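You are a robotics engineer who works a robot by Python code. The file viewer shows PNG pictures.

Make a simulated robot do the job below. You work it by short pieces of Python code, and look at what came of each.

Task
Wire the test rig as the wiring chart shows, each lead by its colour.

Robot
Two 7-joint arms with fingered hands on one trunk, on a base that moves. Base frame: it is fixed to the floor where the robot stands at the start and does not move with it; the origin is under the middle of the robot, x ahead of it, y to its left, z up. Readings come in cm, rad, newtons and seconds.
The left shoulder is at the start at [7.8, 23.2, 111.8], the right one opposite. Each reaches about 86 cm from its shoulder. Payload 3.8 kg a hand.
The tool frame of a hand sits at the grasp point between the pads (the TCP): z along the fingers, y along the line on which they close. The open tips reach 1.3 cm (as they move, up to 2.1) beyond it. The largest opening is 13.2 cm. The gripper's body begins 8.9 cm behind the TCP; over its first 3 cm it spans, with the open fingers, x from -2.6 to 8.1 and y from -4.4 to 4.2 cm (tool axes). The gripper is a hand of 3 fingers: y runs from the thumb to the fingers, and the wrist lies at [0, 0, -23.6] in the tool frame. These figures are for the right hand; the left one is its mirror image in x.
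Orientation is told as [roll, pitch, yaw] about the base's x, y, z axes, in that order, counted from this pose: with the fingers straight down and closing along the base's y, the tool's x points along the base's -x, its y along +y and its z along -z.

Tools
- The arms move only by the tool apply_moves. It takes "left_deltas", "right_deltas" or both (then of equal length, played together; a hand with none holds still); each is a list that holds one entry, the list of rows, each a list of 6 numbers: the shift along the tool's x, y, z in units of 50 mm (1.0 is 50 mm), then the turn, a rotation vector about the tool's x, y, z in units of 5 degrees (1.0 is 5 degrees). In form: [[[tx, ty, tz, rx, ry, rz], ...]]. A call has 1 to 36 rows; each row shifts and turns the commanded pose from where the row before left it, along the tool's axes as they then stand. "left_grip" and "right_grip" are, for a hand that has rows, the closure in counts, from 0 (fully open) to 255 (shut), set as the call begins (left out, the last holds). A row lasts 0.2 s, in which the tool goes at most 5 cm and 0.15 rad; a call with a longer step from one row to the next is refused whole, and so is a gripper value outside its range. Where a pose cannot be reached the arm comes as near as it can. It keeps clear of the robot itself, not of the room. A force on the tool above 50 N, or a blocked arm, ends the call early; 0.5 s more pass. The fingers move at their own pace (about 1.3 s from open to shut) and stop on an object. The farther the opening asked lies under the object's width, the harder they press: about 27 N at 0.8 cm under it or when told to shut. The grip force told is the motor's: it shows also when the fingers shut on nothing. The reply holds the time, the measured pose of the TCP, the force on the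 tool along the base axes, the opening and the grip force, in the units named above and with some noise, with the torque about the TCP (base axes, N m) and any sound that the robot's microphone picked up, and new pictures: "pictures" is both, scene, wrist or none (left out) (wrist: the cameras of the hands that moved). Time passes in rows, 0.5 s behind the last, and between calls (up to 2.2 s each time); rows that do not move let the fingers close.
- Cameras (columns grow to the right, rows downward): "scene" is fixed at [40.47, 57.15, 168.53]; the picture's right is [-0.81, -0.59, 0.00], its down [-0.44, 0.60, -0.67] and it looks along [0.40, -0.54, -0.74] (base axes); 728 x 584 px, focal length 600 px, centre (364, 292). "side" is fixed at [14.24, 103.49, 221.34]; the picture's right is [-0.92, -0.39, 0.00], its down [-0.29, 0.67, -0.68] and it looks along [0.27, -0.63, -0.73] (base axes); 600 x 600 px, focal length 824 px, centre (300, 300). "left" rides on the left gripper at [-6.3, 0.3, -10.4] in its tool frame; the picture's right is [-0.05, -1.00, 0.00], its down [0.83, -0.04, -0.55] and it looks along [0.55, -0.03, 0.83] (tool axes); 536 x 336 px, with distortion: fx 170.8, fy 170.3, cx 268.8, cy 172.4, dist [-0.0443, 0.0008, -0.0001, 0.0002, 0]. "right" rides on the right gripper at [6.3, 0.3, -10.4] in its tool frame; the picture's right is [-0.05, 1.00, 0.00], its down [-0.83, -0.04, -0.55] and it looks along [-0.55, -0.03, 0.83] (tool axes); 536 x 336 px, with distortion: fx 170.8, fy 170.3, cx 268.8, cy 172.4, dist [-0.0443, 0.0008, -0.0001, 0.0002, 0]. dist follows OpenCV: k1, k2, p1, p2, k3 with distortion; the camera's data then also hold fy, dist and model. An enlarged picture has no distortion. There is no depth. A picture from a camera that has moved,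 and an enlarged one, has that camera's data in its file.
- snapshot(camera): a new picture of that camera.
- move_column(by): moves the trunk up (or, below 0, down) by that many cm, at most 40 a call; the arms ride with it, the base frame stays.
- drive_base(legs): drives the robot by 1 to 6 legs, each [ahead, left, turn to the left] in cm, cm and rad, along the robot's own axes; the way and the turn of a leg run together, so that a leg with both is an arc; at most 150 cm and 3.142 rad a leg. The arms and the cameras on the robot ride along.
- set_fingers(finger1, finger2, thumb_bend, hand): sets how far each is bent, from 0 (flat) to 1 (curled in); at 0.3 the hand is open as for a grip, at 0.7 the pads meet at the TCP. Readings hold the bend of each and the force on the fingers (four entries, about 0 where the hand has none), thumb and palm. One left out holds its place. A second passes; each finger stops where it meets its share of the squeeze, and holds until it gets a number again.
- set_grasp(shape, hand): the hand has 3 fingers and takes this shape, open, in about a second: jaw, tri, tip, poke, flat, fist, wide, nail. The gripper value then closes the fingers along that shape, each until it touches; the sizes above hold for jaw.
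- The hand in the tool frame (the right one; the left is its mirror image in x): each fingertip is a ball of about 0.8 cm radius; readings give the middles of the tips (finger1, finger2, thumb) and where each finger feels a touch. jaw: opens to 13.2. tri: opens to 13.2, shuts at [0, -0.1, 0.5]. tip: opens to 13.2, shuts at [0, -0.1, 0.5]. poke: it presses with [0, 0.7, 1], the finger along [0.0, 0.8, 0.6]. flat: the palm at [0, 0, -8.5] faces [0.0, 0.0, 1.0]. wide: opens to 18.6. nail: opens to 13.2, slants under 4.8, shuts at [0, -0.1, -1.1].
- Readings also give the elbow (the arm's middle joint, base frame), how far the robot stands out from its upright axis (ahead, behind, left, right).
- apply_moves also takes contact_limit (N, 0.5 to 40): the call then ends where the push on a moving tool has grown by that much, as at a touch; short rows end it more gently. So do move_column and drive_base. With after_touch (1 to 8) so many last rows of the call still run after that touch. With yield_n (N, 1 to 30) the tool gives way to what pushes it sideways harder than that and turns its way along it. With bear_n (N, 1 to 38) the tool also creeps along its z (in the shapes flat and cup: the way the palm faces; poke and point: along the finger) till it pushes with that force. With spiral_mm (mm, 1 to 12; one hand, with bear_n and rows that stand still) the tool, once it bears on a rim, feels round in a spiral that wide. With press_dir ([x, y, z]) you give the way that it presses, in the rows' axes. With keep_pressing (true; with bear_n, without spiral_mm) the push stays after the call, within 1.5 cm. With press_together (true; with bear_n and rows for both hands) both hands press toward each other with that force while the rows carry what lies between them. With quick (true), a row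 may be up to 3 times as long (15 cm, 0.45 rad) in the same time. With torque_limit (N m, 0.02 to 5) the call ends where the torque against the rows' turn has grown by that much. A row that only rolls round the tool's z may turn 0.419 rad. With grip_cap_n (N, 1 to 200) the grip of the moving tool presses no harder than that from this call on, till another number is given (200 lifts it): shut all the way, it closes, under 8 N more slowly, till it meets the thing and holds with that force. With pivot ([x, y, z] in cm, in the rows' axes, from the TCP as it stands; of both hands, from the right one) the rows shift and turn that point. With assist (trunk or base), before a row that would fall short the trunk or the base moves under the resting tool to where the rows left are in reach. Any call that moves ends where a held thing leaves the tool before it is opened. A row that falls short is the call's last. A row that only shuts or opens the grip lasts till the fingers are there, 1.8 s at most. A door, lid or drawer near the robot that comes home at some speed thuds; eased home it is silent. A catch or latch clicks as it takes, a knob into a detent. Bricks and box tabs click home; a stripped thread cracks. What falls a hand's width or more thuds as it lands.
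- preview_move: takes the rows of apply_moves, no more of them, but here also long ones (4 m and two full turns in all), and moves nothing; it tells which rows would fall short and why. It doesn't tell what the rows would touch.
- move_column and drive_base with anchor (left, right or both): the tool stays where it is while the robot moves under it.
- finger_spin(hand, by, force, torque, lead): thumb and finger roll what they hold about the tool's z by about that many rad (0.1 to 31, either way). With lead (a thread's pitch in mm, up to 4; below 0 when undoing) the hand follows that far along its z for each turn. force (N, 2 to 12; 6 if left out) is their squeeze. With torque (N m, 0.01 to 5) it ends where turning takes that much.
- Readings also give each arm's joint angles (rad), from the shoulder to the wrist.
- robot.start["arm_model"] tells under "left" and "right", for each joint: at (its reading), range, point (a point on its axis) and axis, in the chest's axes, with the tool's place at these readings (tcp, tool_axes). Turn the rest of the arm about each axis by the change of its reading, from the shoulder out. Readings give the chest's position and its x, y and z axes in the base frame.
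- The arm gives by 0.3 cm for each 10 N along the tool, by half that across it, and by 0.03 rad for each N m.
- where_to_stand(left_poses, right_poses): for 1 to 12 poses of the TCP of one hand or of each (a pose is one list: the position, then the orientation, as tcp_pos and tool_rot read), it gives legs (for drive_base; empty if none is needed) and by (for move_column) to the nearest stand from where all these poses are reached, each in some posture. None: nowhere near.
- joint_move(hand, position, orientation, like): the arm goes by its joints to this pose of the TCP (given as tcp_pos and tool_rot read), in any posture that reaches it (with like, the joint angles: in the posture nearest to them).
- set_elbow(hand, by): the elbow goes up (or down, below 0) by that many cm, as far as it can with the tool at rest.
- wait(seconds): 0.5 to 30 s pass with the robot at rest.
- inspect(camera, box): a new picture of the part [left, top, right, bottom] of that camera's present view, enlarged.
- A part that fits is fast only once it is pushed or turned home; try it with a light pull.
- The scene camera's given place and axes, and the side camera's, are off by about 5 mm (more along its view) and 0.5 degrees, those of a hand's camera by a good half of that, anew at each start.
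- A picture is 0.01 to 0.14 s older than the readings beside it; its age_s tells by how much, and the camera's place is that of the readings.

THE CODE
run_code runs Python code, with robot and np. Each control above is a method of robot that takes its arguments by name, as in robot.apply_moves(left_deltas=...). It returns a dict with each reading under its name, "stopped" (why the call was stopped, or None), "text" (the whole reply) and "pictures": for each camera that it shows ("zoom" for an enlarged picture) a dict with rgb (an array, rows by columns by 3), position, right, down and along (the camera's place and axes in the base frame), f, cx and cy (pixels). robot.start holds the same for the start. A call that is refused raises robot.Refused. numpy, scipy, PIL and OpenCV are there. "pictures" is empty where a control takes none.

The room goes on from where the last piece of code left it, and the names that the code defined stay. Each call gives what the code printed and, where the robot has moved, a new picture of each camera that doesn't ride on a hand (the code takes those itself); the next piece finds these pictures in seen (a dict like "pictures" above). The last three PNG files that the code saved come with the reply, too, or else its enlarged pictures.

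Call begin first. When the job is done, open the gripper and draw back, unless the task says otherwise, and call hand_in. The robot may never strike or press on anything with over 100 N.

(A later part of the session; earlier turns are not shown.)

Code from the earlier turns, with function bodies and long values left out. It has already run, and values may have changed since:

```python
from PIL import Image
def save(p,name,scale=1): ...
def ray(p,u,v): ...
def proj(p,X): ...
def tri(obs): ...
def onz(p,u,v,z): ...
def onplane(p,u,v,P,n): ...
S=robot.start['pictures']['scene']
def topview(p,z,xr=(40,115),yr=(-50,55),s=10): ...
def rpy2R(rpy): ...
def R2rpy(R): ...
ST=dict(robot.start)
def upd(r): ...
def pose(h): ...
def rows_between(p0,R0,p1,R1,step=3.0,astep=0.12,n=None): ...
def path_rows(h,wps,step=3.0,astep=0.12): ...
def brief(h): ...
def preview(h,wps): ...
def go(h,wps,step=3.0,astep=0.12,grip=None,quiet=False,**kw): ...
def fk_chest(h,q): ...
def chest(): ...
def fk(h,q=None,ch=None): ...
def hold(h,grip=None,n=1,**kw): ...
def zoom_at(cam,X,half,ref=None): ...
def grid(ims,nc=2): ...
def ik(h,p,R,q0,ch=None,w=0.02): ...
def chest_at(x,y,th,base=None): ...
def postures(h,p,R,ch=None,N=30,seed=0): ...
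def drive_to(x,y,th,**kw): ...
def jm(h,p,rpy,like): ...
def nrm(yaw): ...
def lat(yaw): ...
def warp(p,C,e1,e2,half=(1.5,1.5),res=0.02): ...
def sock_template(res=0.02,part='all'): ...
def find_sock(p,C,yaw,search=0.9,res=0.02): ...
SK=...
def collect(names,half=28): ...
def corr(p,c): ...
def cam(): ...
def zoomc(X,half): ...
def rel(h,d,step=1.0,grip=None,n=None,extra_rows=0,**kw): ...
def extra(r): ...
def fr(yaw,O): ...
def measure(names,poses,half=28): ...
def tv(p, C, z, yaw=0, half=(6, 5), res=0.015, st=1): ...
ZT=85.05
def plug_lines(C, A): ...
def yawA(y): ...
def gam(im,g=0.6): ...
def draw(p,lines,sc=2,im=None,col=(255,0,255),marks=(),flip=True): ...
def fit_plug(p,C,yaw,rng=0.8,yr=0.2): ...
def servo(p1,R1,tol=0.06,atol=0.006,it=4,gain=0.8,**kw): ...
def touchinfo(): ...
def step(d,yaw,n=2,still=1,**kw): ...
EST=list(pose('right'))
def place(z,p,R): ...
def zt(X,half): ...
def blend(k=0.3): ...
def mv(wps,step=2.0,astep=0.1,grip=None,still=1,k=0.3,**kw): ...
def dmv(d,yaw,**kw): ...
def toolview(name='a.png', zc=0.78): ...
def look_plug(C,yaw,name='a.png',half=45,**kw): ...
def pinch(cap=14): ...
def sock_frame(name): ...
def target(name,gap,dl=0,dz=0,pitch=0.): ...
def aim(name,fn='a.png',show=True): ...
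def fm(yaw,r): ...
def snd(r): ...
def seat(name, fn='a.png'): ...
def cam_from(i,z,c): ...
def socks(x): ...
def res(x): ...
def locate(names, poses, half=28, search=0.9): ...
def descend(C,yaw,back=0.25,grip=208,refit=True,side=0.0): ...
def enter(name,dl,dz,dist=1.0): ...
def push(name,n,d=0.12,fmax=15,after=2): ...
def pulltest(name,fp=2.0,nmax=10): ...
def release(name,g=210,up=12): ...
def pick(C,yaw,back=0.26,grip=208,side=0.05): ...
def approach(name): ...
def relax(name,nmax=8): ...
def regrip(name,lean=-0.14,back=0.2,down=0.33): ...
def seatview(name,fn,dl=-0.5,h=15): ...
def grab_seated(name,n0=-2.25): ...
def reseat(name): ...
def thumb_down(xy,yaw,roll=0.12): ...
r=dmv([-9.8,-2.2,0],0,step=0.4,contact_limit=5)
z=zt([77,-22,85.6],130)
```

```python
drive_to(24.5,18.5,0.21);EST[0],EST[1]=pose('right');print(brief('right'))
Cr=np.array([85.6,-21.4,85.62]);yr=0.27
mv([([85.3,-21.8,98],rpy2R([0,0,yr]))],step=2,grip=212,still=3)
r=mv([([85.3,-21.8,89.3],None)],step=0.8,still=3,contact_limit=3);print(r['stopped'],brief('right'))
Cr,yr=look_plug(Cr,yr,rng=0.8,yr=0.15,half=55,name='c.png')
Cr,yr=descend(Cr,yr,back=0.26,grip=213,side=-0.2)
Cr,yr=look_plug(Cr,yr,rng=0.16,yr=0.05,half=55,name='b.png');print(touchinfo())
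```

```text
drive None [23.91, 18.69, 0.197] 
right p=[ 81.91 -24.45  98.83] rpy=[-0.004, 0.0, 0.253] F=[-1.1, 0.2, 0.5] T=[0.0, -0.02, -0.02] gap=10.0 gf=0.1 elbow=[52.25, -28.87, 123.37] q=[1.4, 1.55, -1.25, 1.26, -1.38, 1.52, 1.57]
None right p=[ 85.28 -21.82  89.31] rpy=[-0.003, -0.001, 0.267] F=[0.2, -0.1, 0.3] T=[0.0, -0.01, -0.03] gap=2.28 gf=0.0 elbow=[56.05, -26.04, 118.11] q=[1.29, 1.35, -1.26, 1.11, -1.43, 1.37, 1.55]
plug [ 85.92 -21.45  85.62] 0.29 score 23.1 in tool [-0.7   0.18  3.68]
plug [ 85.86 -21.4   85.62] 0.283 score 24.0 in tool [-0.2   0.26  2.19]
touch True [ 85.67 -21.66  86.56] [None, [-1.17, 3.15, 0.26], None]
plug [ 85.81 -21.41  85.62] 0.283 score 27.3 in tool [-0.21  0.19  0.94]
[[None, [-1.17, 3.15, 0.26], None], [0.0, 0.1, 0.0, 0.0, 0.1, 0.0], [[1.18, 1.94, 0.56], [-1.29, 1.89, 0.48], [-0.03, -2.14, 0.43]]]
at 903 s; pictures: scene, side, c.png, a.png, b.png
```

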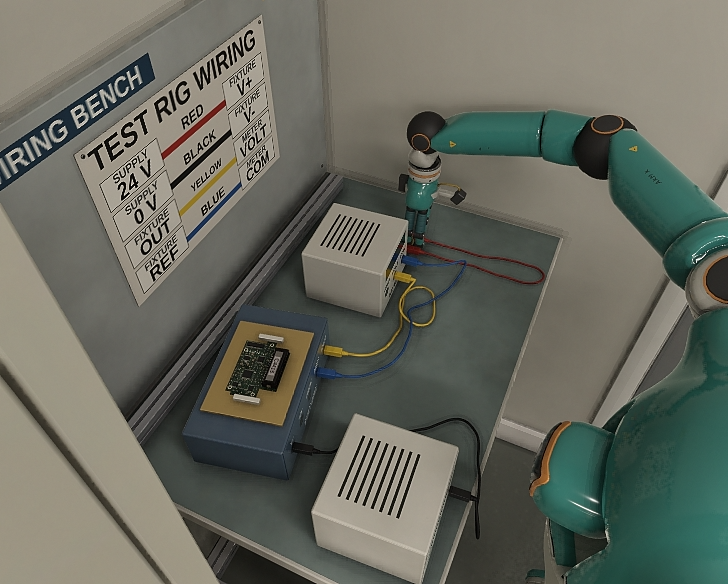

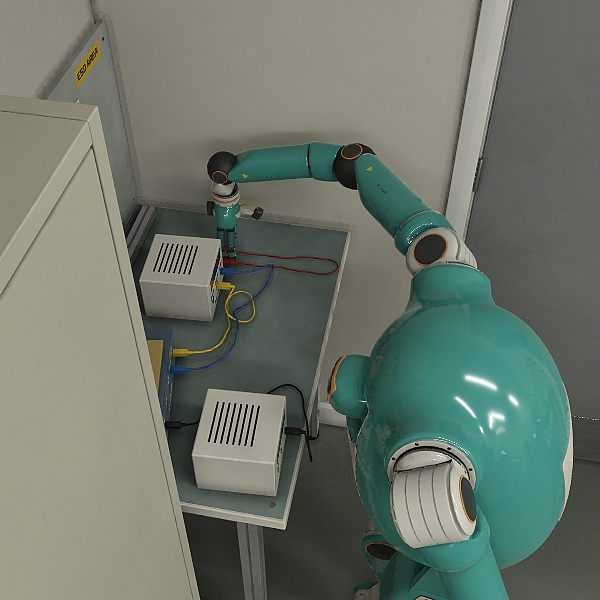

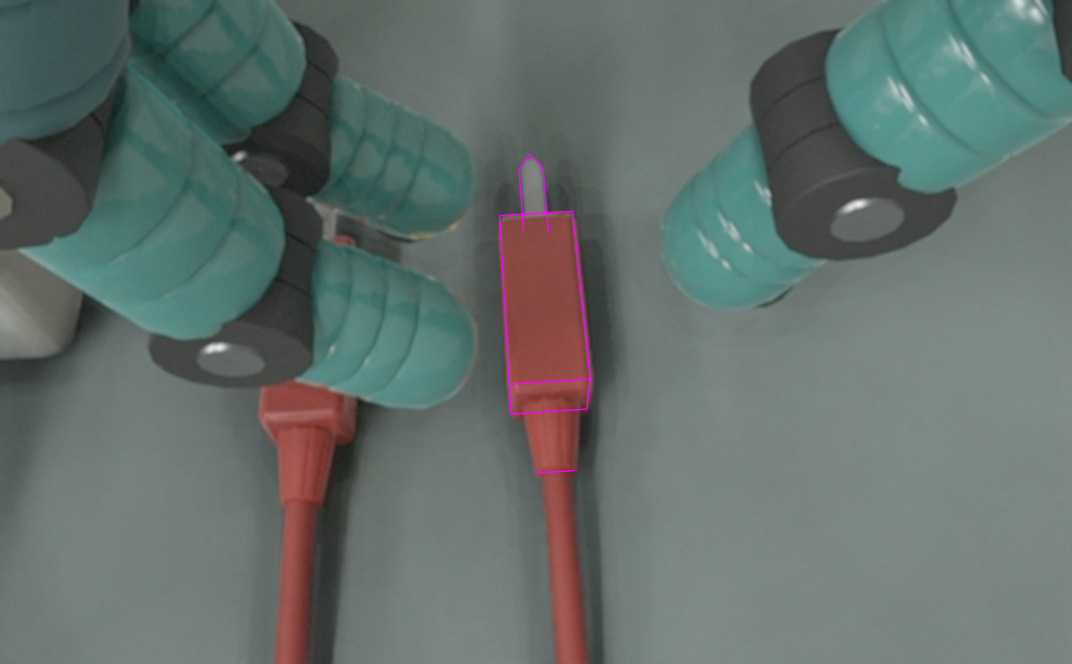

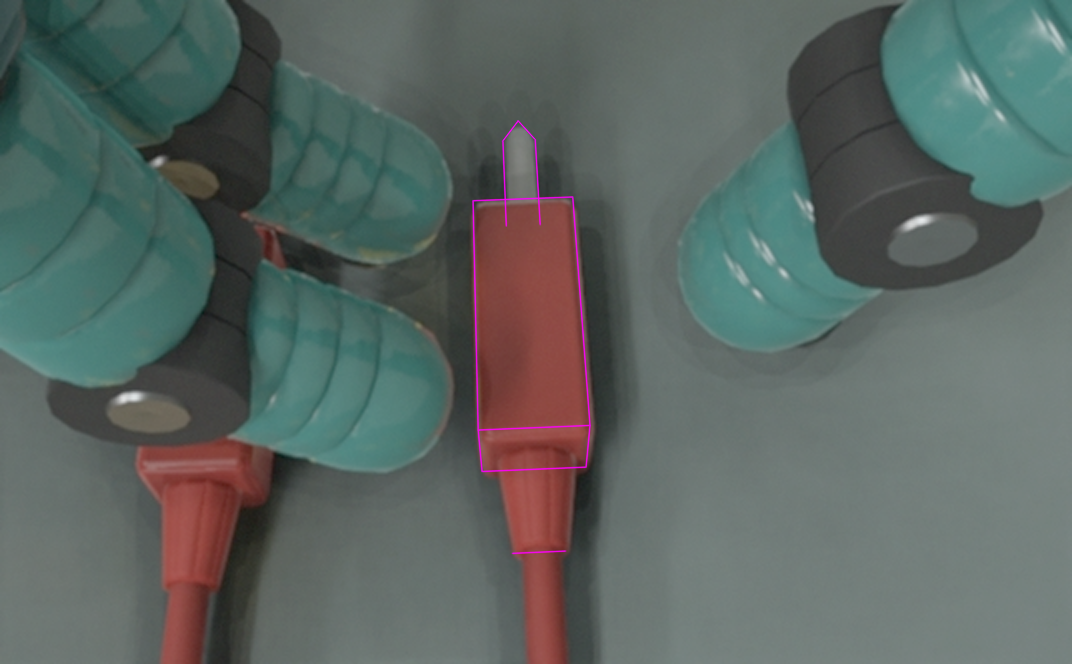

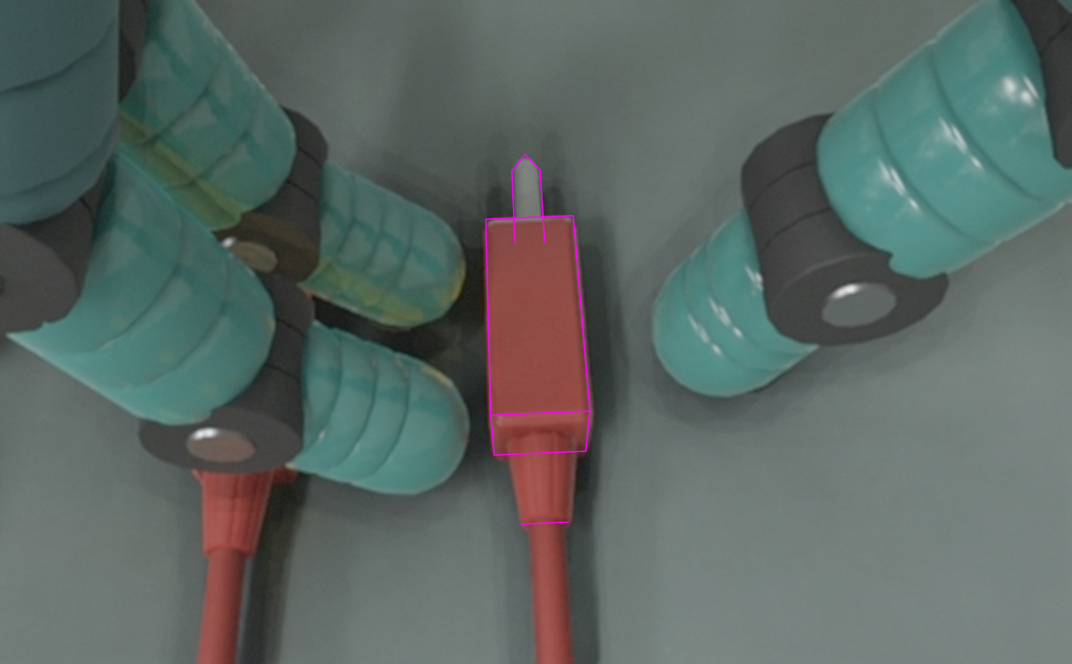

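```python
brief('right'); touchinfo()
toolview('b.png',0.9)
```

```text
at 903 s; pictures: b.png
```

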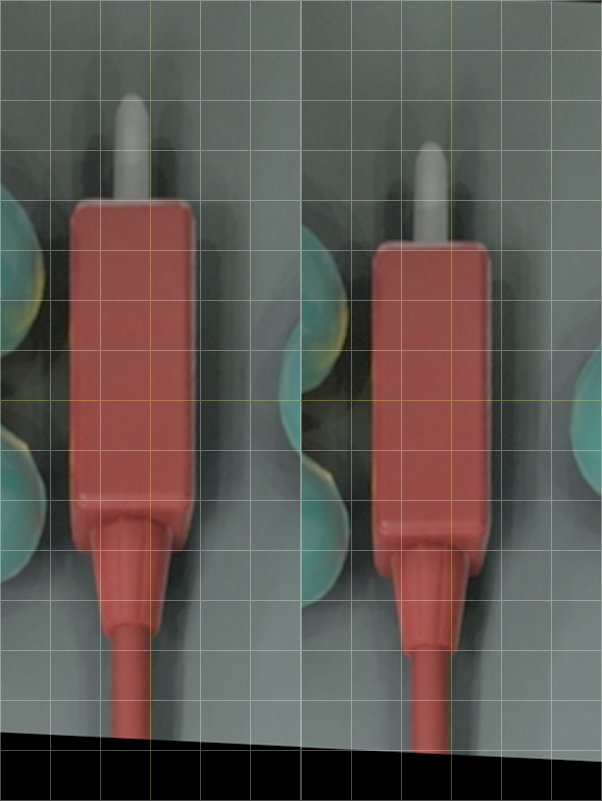

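```python
print(brief('right')); print(touchinfo())
pinch(14)
dmv([0,0,3],yr,step=0.5,still=2);print(touchinfo());print(brief('right'))
toolview('b.png',zc=0.82)
```

```text
right p=[ 85.74 -21.87  86.57] rpy=[0.004, 0.003, 0.288] F=[-1.0, 0.2, 0.7] T=[0.01, 0.0, -0.01] gap=2.25 gf=0.0 elbow=[56.76, -25.23, 116.85] q=[1.26, 1.3, -1.27, 1.05, -1.43, 1.33, 1.5]
[[None, [-1.17, 3.15, 0.26], None], [0.0, 0.1, 0.0, 0.0, 0.1, 0.0], [[1.18, 1.94, 0.56], [-1.29, 1.89, 0.48], [-0.03, -2.14, 0.43]]]
[[[1.18, 0.54, 0.53], [-1.09, 0.57, 0.44], [0.01, -0.65, 0.37]], [6.4, 6.9, 0.1, 0.1, 13.3, 0.0], [[1.2, 1.19, 0.46], [-1.14, 1.12, 0.51], [-0.07, -1.17, 0.35]]] 0.93 z 86.39
[[[1.2, 0.6, 0.48], [-1.1, 0.61, 0.47], [-0.08, -0.67, 0.33]], [6.1, 6.7, 0.0, 0.0, 12.9, 0.0], [[1.2, 1.19, 0.46], [-1.14, 1.12, 0.51], [-0.07, -1.17, 0.35]]]
right p=[ 85.72 -21.7   89.21] rpy=[0.004, 0.003, 0.288] F=[-0.5, -0.1, 0.4] T=[0.03, -0.02, -0.02] gap=0.91 gf=13.9 elbow=[56.58, -25.79, 117.97] q=[1.3, 1.33, -1.26, 1.08, -1.43, 1.38, 1.51]
at 908 s; pictures: scene, side, b.png
```

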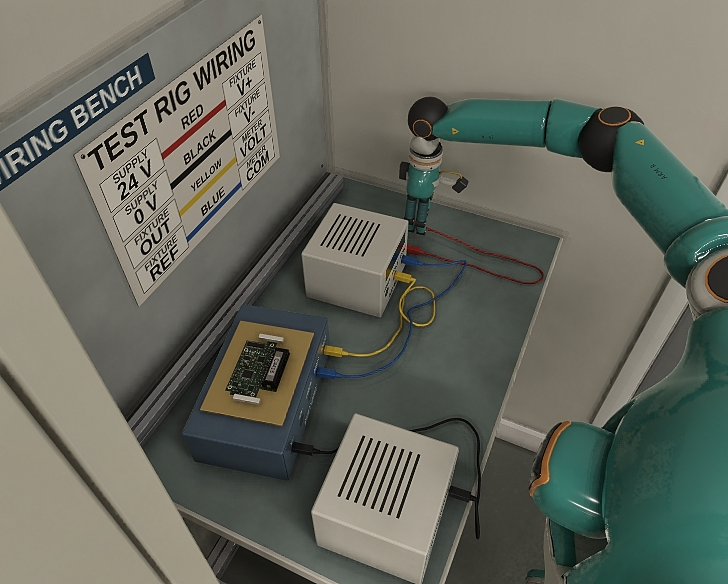

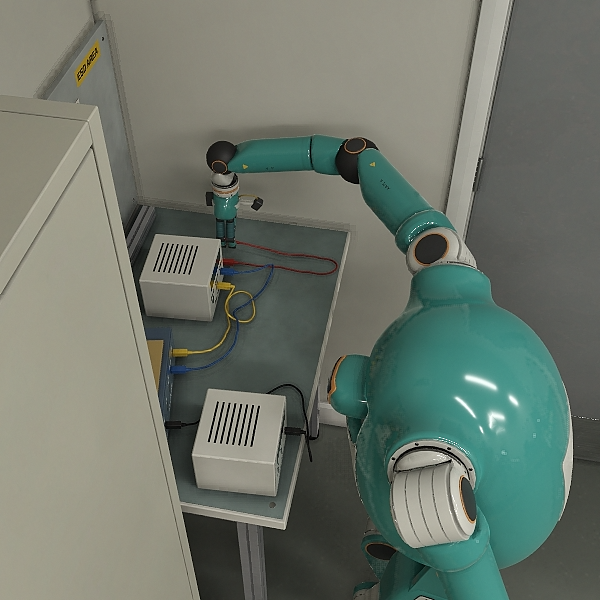

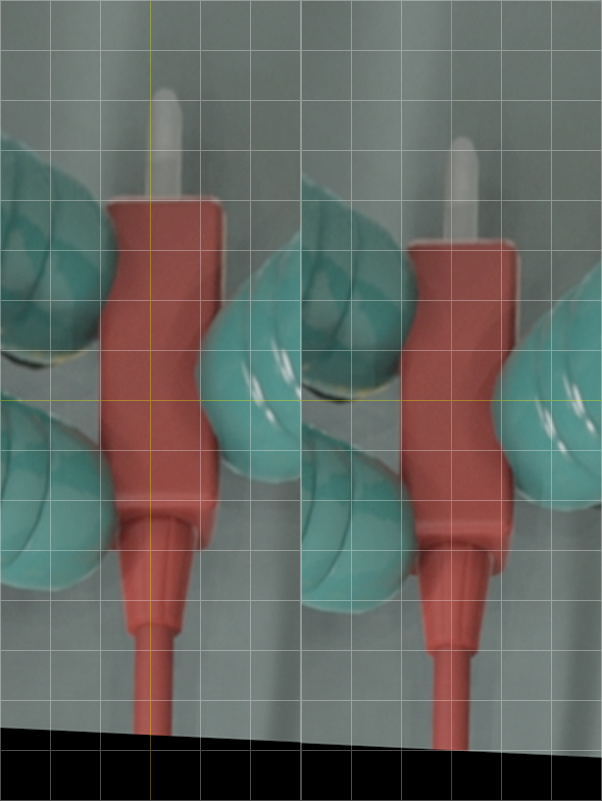

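```python
HOLD=dict(tip=np.array([-3.15,-0.15,0.8]),yaw=-0.022)
print([k for k in ST.keys()])
print(ST.get('chest'))
Rr=rpy2R([0,0,yr])
mv([([84,-23,97],Rr),([76,-24,106],Rr)],step=1.5,still=1);print(brief('right'))
mv([([70,-24,116],Rr)],step=1.5,still=3);print(brief('right'))
save(zoom_at('scene',np.array([72,-20,90.]),130,900),'a.png')
```

```text
['stopped', 'text', 't', 'left_tcp_pos', 'left_tool_rot', 'left_wrist_force', 'left_torque', 'left_finger_gap', 'left_grasp_force', 'left_shape', 'left_bend', 'left_finger forces', 'left_fingertips', 'left_joint angles', 'left_elbow', 'right_tcp_pos', 'right_tool_rot', 'right_wrist_force', 'right_torque', 'right_finger_gap', 'right_grasp_force', 'right_shape', 'right_bend', 'right_finger forces', 'right_fingertips', 'right_joint angles', 'right_elbow', 'trunk travel left (down, up)', 'robot x, y, heading', 'stands out', 'chest position', 'chest axes', 'pictures', 'arm_model', "right joints allow a turn about the tool's z of", "left joints allow a turn about the tool's z of", 'left hand out of reach, approached as far as the arm can', 'left_mean force', 'right_mean force', 'right_touch', 'stopped in row 11 (right hand)', 'stopped in row 14 (right hand)', 'stopped in row 12 (right hand)', 'stopped in row 10 (right hand)', 'stopped in row 8 (right hand)', 'stopped in row 19 (right hand)', 'stopped in row 15 (right hand)', 'heard', 'stopped in row 17 (right hand)', 'stopped in row 13 (right hand)', 'stopped in row 18 (right hand)', 'stopped in row 16 (right hand)']
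None
right p=[ 75.96 -23.79 106.06] rpy=[-0.005, -0.003, 0.281] F=[-0.2, 0.4, 0.5] T=[-0.02, 0.0, 0.02] gap=0.91 gf=13.7 elbow=[47.25, -31.5, 126.47] q=[1.43, 1.75, -1.13, 1.52, -1.33, 1.65, 1.65]
right p=[ 69.97 -23.98 115.83] rpy=[-0.003, -0.003, 0.281] F=[-0.7, -0.3, 0.3] T=[0.03, -0.02, 0.01] gap=0.82 gf=13.3 elbow=[43.36, -32.28, 128.62] q=[1.55, 1.87, -1.0, 1.61, -1.25, 1.9, 1.7]
Traceback (most recent call last):
  File "code96", line 7, in <module>
    save(zoom_at('scene',np.array([72,-20,90.]),130,900),'a.png')
         ~~~~~~~^^^^^^^^^^^^^^^^^^^^^^^^^^^^^^^^^^^^^^^^
  File "code9", line 11, in zoom_at
    u,v=proj(ref,X);H,W=ref['rgb'].shape[:2]
        ~~~~^^^^^^^
  File "code3", line 11, in proj
    X=np.atleast_2d(np.array(X,float))-p['position']
                                       ~^^^^^^^^^^^^
TypeError: 'int' object is not subscriptable
at 914 s; pictures: scene, side
```

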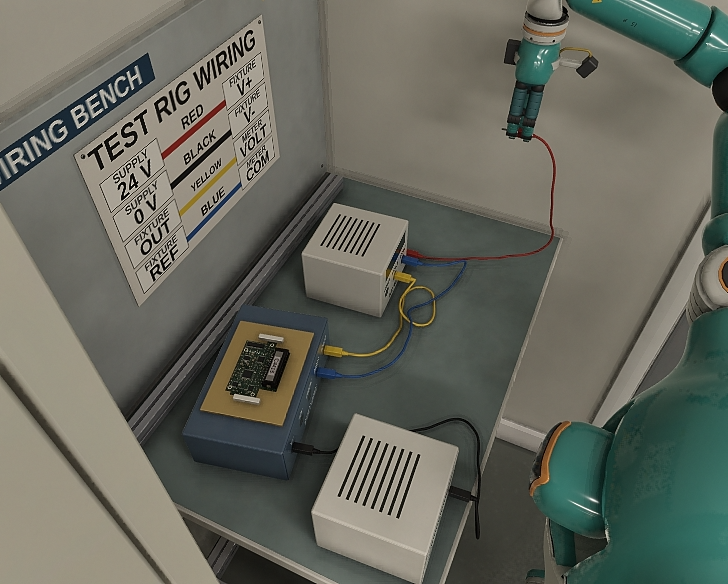

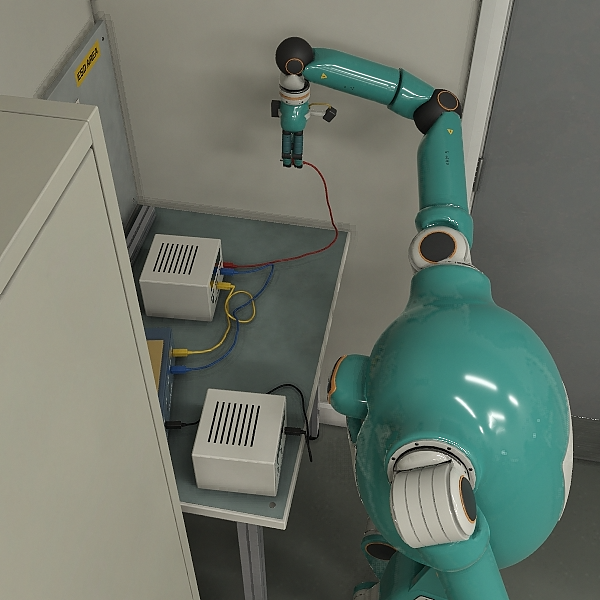

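```python
mv([([70,-26,122],rpy2R([0,-0.45,yr]))],step=1.0,astep=0.06,still=2);print(brief('right'))
mv([([68,-28,128],rpy2R([0,-0.6,yr]))],step=0.8,astep=0.06,still=3);print(brief('right'))
save(zoom_at('scene',np.array([72,-20,90.]),100),'a.png')
```

```text
right p=[ 70.   -25.85 121.95] rpy=[0.002, -0.448, 0.277] F=[0.2, -0.5, -0.5] T=[0.07, -0.02, 0.0] gap=0.88 gf=14.2 elbow=[33.91, -33.98, 129.99] q=[1.67, 2.17, -1.05, 1.74, -1.15, 1.55, 1.59]
right p=[ 67.88 -28.09 128.11] rpy=[0.0, -0.602, 0.287] F=[-0.7, -0.4, -0.2] T=[0.03, -0.01, 0.05] gap=0.88 gf=13.9 elbow=[31.35, -33.97, 130.12] q=[1.72, 2.25, -0.97, 1.67, -1.09, 1.57, 1.5]
at 918 s; pictures: scene, side, a.png
```

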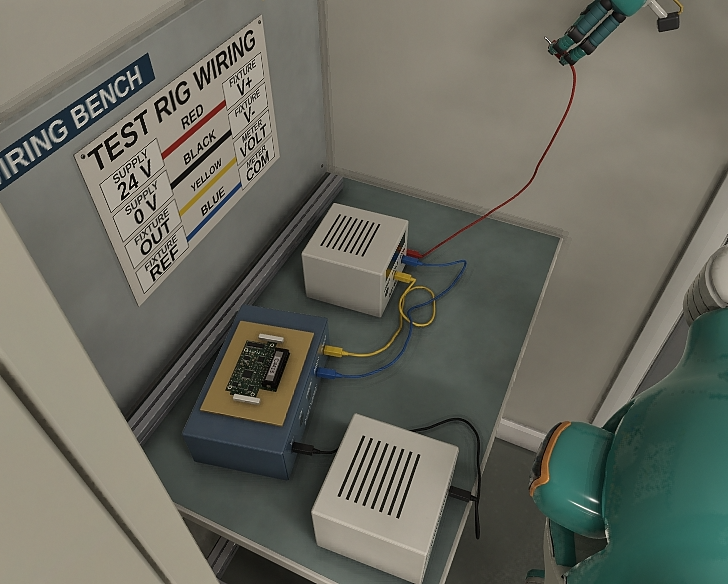

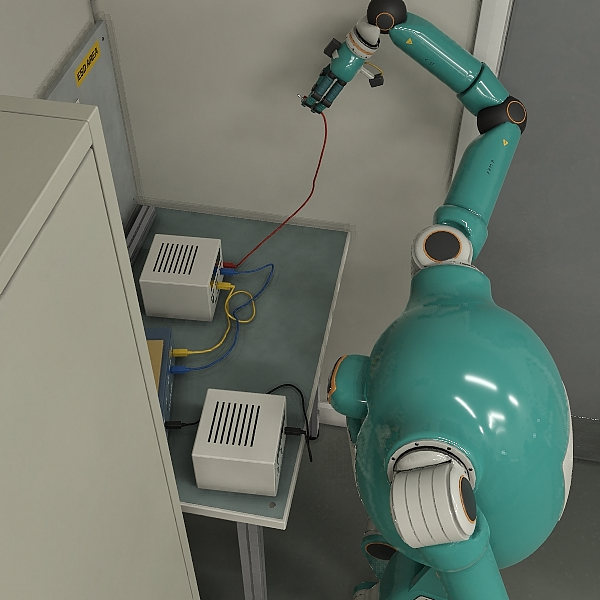

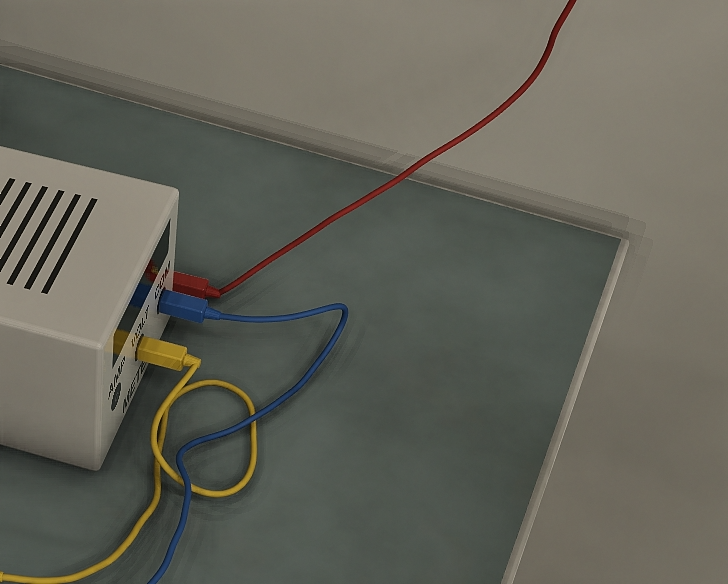

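```python
mv([([69,-27,135],rpy2R([0,-0.8,yr]))],step=0.5,astep=0.04,still=2);print(brief('right'))
save(zoom_at('scene',np.array([72,-20,90.]),100),'a.png')
mv([([70,-24,142],rpy2R([0,-0.95,yr]))],step=0.5,astep=0.04,still=6);print(brief('right'))
save(zoom_at('scene',np.array([72,-20,90.]),100),'b.png')
```

```text
right p=[ 68.92 -27.01 135.06] rpy=[-0.005, -0.798, 0.29] F=[0.0, -0.3, 0.0] T=[0.01, 0.0, -0.03] gap=0.88 gf=13.8 elbow=[32.38, -34.0, 129.6] q=[1.79, 2.2, -0.86, 1.6, -1.12, 1.56, 1.54]
right p=[ 69.92 -24.07 141.95] rpy=[-0.005, -0.953, 0.286] F=[-0.6, -0.1, -0.1] T=[-0.02, 0.02, 0.04] gap=0.92 gf=13.5 elbow=[35.98, -33.58, 130.17] q=[1.79, 2.07, -0.64, 1.54, -1.23, 1.59, 1.66]
at 928 s; pictures: scene, side, a.png, b.png
```

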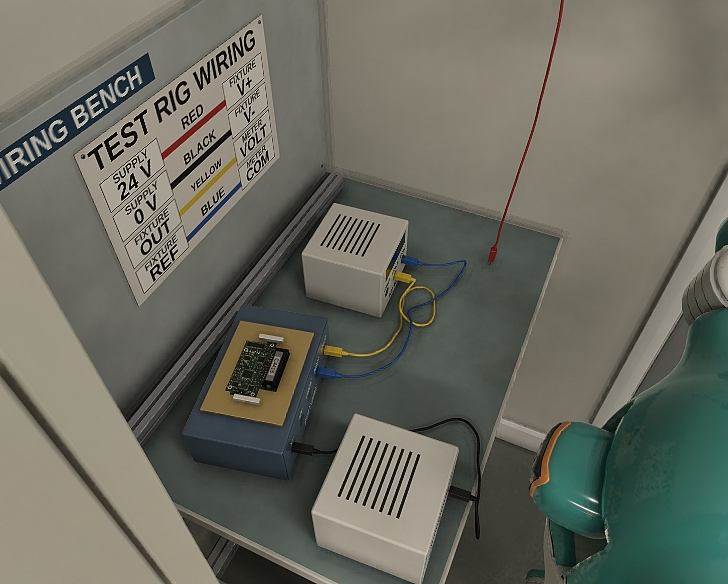

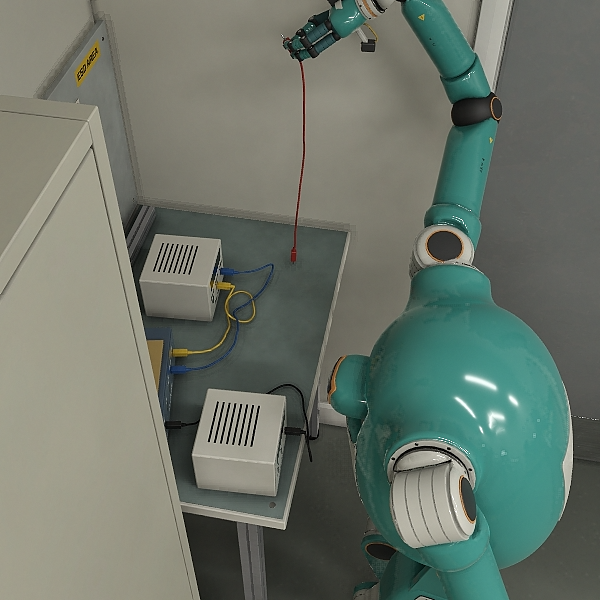

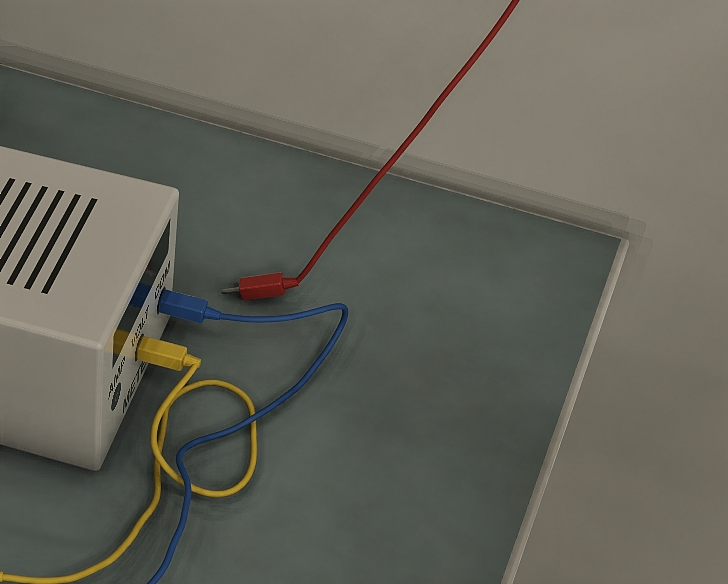

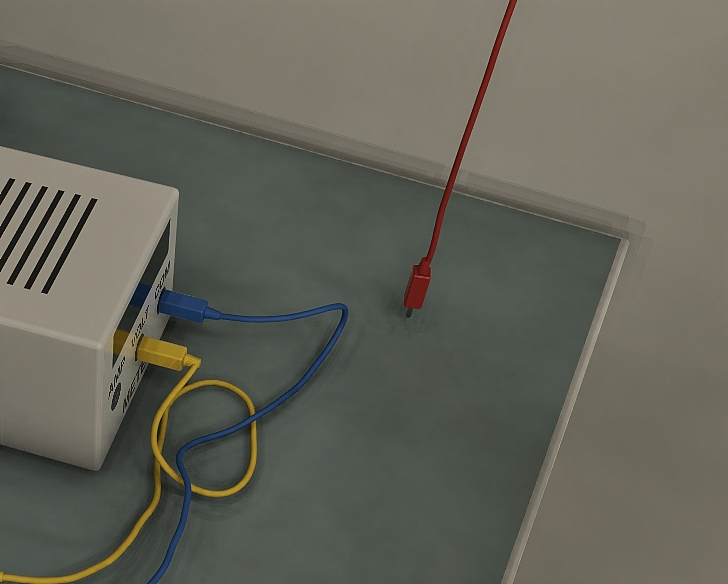

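```python
def ray_(p,u,v):
    d=np.array(p['along'])+np.array(p['right'])*(u-p['cx'])/p['f']+np.array(p['down'])*(v-p['cy'])/p['f'];return np.array(p['position']),d/np.linalg.norm(d)
def onz(p,u,v,z):
    o,d=ray_(p,u,v);return o+d*(z-o[2])/d[2]
def tri_(rs):
    A=sum(np.eye(3)-np.outer(d,d) for o,d in rs);b=sum((np.eye(3)-np.outer(d,d))@o for o,d in rs);return np.linalg.solve(A,b)
S=seen['scene'];S2=seen['side']
print(tri_([ray_(S,489,265),ray_(S2,292,265)]), onz(S,489,265,86),onz(S2,292,265,86))
for uv in [(465,262),(455,283),(435,297),(410,310),(408,335),(385,365),(340,376),(435,315),(425,326),(470,423),(445,420),(420,429),(560,238),(520,360),(485,465)]: print(uv,onz(S,*uv,85.3))
print('COM',proj(S,SK['COM'][0]-nrm(0.285)*1.5),'REF',proj(S,SK['REF'][0]-nrm(0.43)*1.5))
```

```text
[ 64.13  -8.5  101.25] [ 69.7  -23.74  86.  ] [ 70.26 -22.39  86.  ]
(465, 262) [ 74.16 -22.37  85.3 ]
(455, 283) [ 72.86 -16.29  85.3 ]
(435, 297) [ 74.04 -10.97  85.3 ]
(410, 310) [76.04 -5.54 85.3 ]
(408, 335) [73.13 -0.46 85.3 ]
(385, 365) [72.7   7.23 85.3 ]
(340, 376) [77.47 13.49 85.3 ]
(435, 315) [71.72 -7.22 85.3 ]
(425, 326) [71.81 -3.97 85.3 ]
(470, 423) [55.63  8.43 85.3 ]
(445, 420) [59.06 10.29 85.3 ]
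(420, 429) [61.37 13.96 85.3 ]
(560, 238) [ 61.97 -39.97  85.3 ]
(520, 360) [54.77 -7.23 85.3 ]
(485, 465) [50.33 13.3  85.3 ]
COM [406.23 262.96] REF [323.08 376.68]
at 928 s; pictures: none, as the robot has not moved
```

```python
dmv([0,0,1.5],0,step=0.5,still=1)
drive_to(19.5,20,0.2);EST[0],EST[1]=pose('right');print(brief('right'))
mv([([66.5,-14,143.3],rpy2R([0,-0.95,0.3]))],step=0.7,astep=0.04,still=8);print(brief('right'))
save(zoom_at('scene',np.array([66,-12,90.]),100),'a.png')
mv([([66,-13.7,141],rpy2R([0,-0.93,0.3])),([61.5,-11,135],rpy2R([0,-0.8,0.3]))],step=0.5,astep=0.04,still=3);print(brief('right'))
save(zoom_at('scene',np.array([66,-12,90.]),100),'b.png')
```

```text
drive None [19.9, 20.27, 0.203] right_touch: [[1.19, 0.54, 0.48], [-1.28, 0.55, 0.54], [0.02, -0.6, 0.34]]
right p=[ 65.67 -22.77 143.43] rpy=[-0.007, -0.954, 0.287] F=[-0.4, -0.2, 0.0] T=[-0.03, 0.03, 0.0] gap=0.92 gf=14.3 elbow=[33.85, -31.89, 130.64] q=[1.8, 2.0, -0.56, 1.48, -1.3, 1.68, 1.67]
right p=[ 66.22 -14.04 143.37] rpy=[0.005, -0.952, 0.295] F=[-0.6, 0.1, -0.3] T=[0.0, 0.0, -0.02] gap=0.92 gf=14.3 elbow=[38.14, -30.73, 131.05] q=[1.83, 1.84, -0.48, 1.66, -1.38, 1.72, 1.93]
right p=[ 61.44 -11.08 134.95] rpy=[0.001, -0.797, 0.301] F=[0.0, 0.1, 0.1] T=[0.01, -0.01, 0.0] gap=0.92 gf=14.1 elbow=[31.28, -32.7, 130.64] q=[1.71, 2.08, -0.56, 1.97, -1.14, 1.58, 2.05]
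at 944 s; pictures: scene, side, a.png, b.png
```

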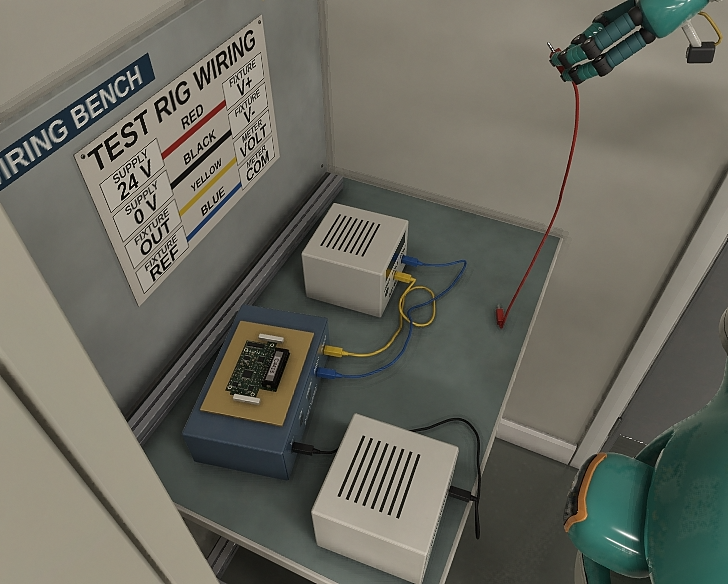

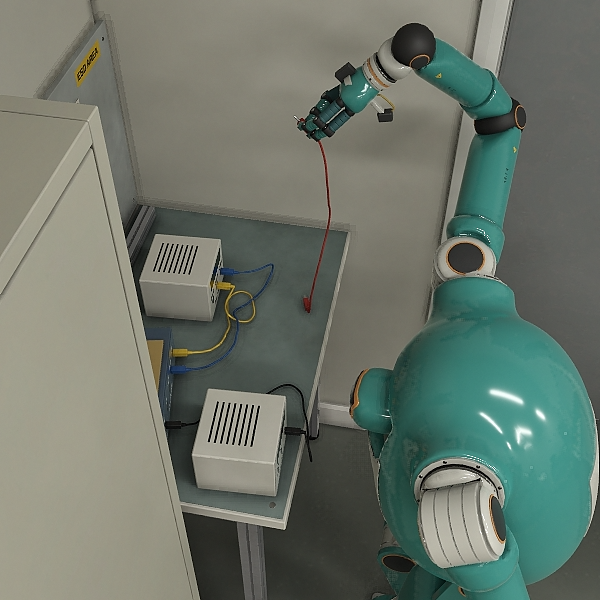

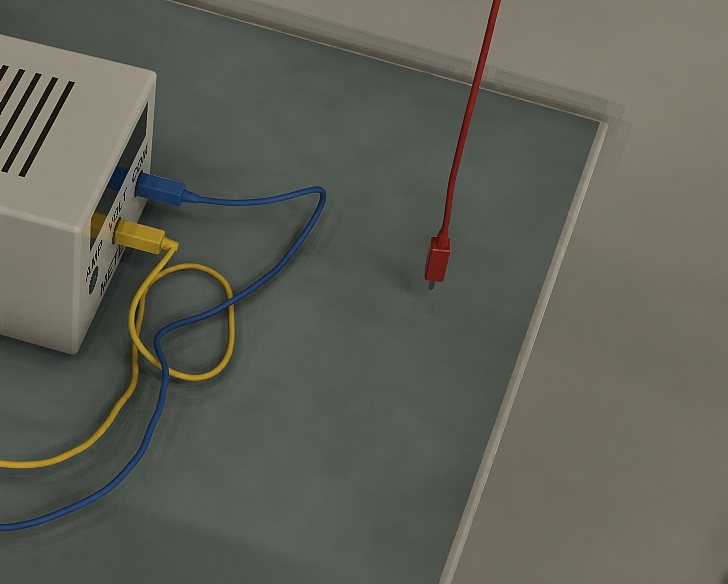

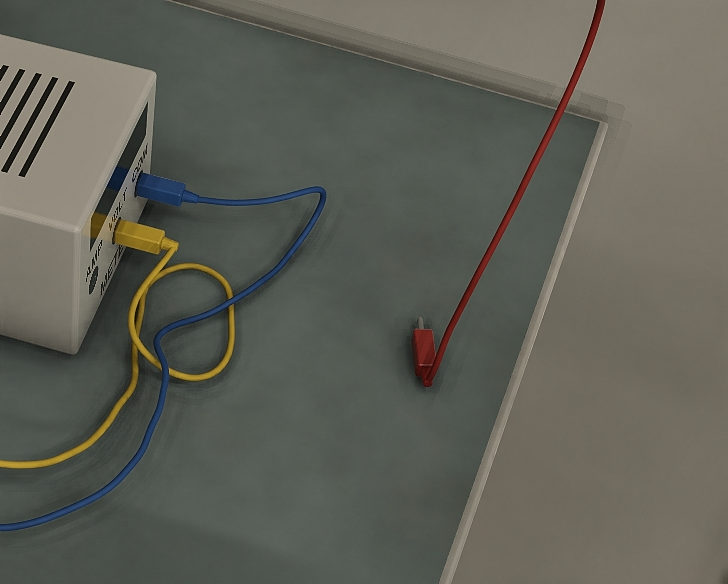

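```python
print(onz(seen['scene'],500,316,85.7))
mv([([63,-3,127],rpy2R([0,-0.55,0.33])),([65.5,5,118],rpy2R([0,-0.3,0.37])),([69.5,13,109],rpy2R([0,-0.08,0.42]))],step=1.0,astep=0.05,still=2);print(brief('right'))
X,y=SK['V+'];p1,R1=target('V+',1.3)
mv([(p1+[0,0,12]-lat(y)*3,R1)],step=1.0,astep=0.05,still=3);print(brief('right'));print(touchinfo())
toolview('b.png',zc=0.82)
save(zoom_at('scene',np.array([66,8,90.]),130),'a.png')
```

```text
[ 61.99 -13.65  85.7 ]
right p=[ 69.3   12.91 108.81] rpy=[-0.004, -0.079, 0.416] F=[-0.3, 0.2, -0.9] T=[0.03, -0.04, 0.0] gap=0.93 gf=13.9 elbow=[57.66, -15.06, 124.64] q=[1.69, 1.07, -1.03, 1.76, -1.42, 1.77, 2.45]
right p=[ 72.56  21.41 101.96] rpy=[-0.002, -0.001, 0.452] F=[0.1, 0.0, -0.5] T=[0.0, 0.0, -0.01] gap=0.93 gf=14.0 elbow=[60.57, -5.59, 121.08] q=[1.68, 0.75, -1.14, 1.43, -1.53, 1.71, 2.37]
[[[1.17, 0.6, 0.38], [-1.16, 0.62, 0.52], [0.0, -0.62, 0.34]], [6.7, 6.3, 0.0, 0.1, 13.0, 0.0], [[1.21, 1.11, 0.5], [-1.14, 1.12, 0.51], [-0.07, -1.18, 0.44]]]
at 955 s; pictures: scene, side, b.png, a.png
```

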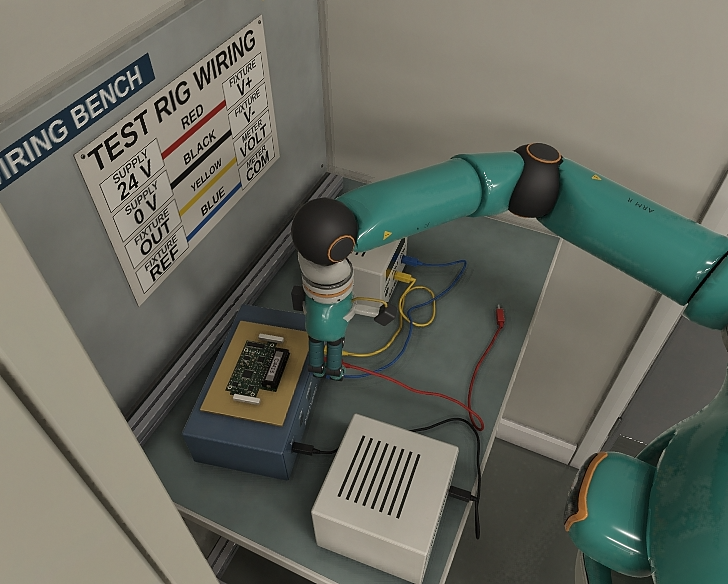

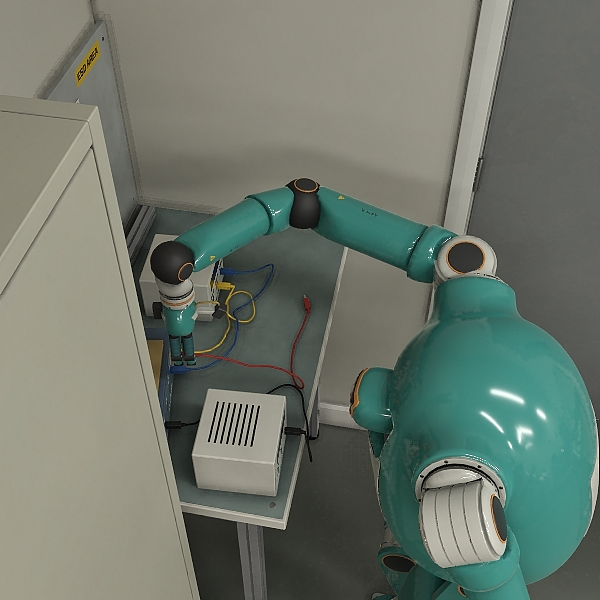

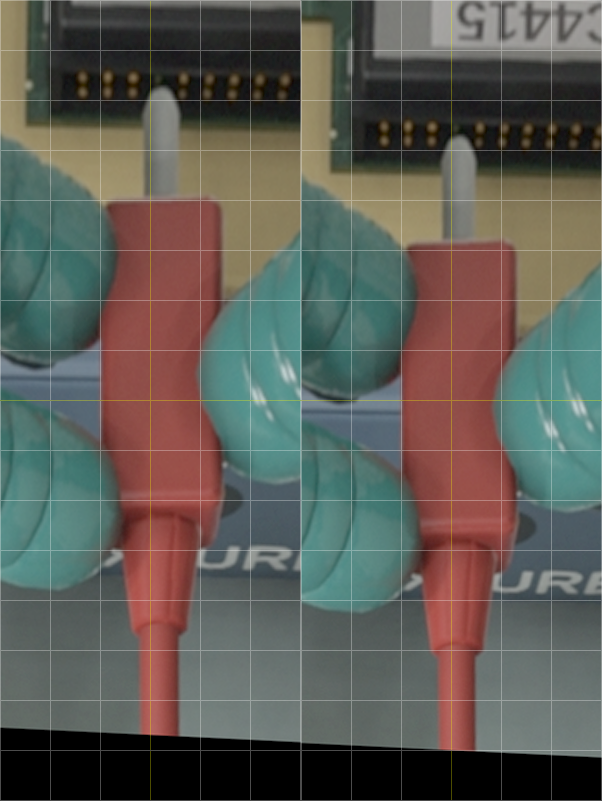

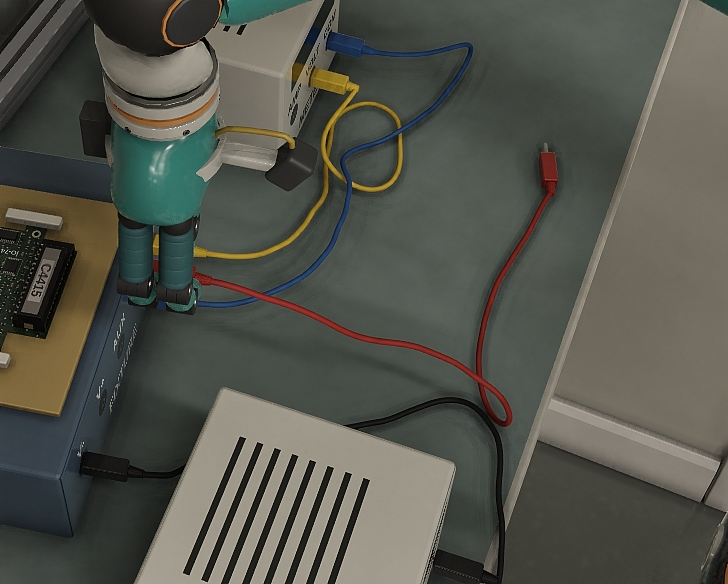

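```python
HOLD=dict(tip=np.array([-3.15,-0.12,0.8]),yaw=-0.005)
X,y=SK['V+'];p1,R1=target('V+',1.2)
r=mv([(p1+[0,0,3]-lat(y)*3,R1)],step=1.0,still=1,contact_limit=3);print(r['stopped'])
if not r['stopped']:
    r=mv([(p1+[0,0,0.5]-lat(y)*1.5,R1),(p1,R1)],step=0.5,still=2,contact_limit=3);print(r['stopped'])
print(brief('right'))
if not r['stopped']:
    e=approach('V+');print(e)
Image.fromarray(robot.snapshot(camera='right')['pictures']['right']['rgb']).resize((1072,672),Image.LANCZOS).save('a.png')
```

```text
None
None
right p=[71.38 24.2  89.9 ] rpy=[-0.002, 0.0, 0.44] F=[-0.4, 0.8, -0.6] T=[0.02, 0.02, 0.01] gap=0.93 gf=13.7 elbow=[60.37, -3.6, 114.95] q=[1.53, 0.64, -1.24, 1.42, -1.68, 1.53, 2.42]
None
hole-nominal [-0.    0.01  0.2 ] scores 0.56 0.87 tip-hole (n,l,z) [-0.47 -0.02 -0.26]
[-0.47 -0.02 -0.26]
at 964 s; pictures: scene, side, c.png, a.png
```

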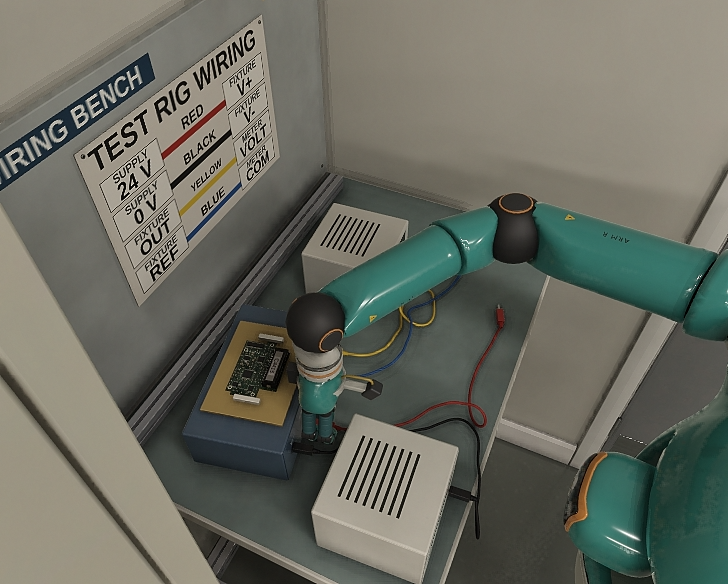

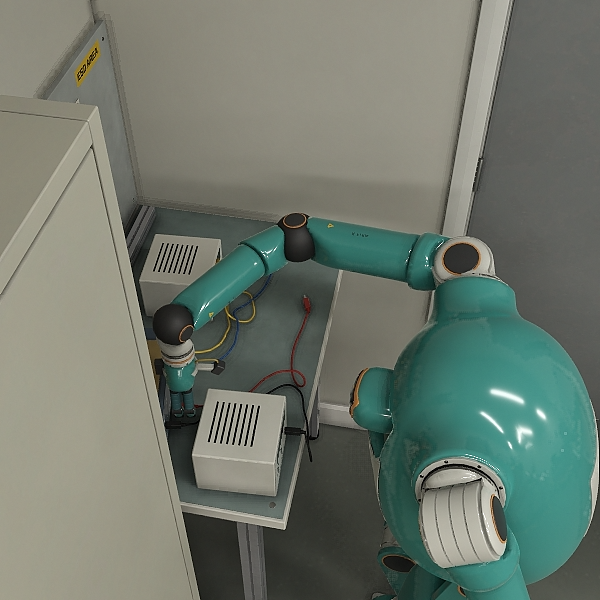

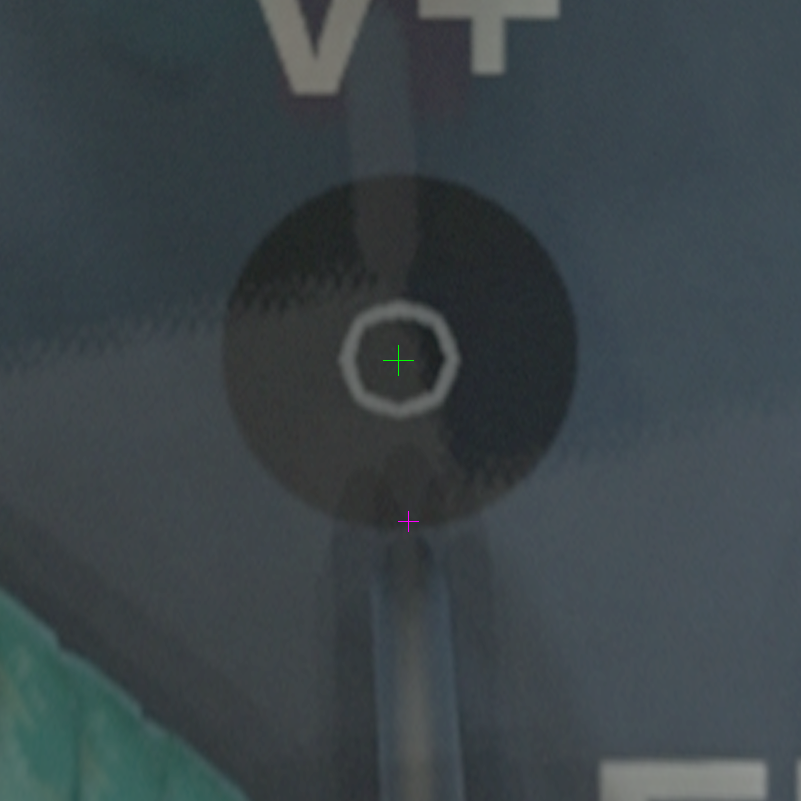

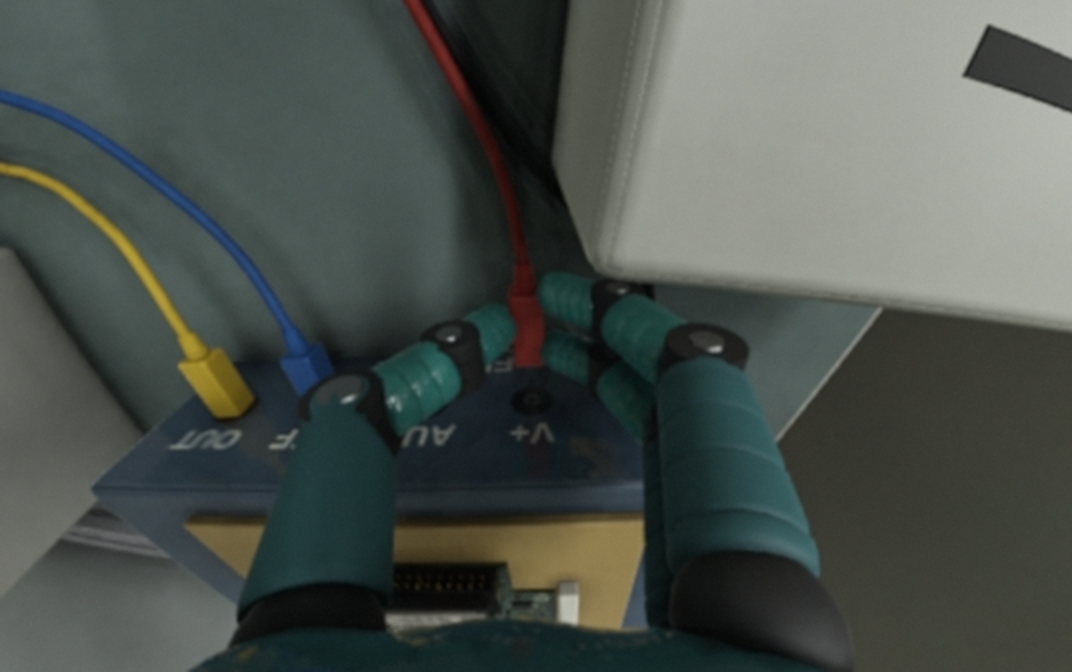

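```python
enter('V+',0.05,0.22)
```

```text
False adv 1.0 pos(n,l,z)=[-2.72  0.06  1.02] rpy=[-0.002, 0.001, 0.432] F=[-2.   -0.51 -0.1 ] T=[-0.03  0.03 -0.05] gap=0.93 gf=13.7 [[[1.23, 0.59, 0.44], [-1.1, 0.52, 0.41], [0.04, -0.63, 0.39]], [6.6, 5.8, 0.0, 0.0, 13.4, 0.1]]
hole-nominal [-0.   -0.01  0.2 ] scores 0.58 0.7 tip-hole (n,l,z) [ 0.53  0.05 -0.04]
at 968 s; pictures: scene, side, a.png
```

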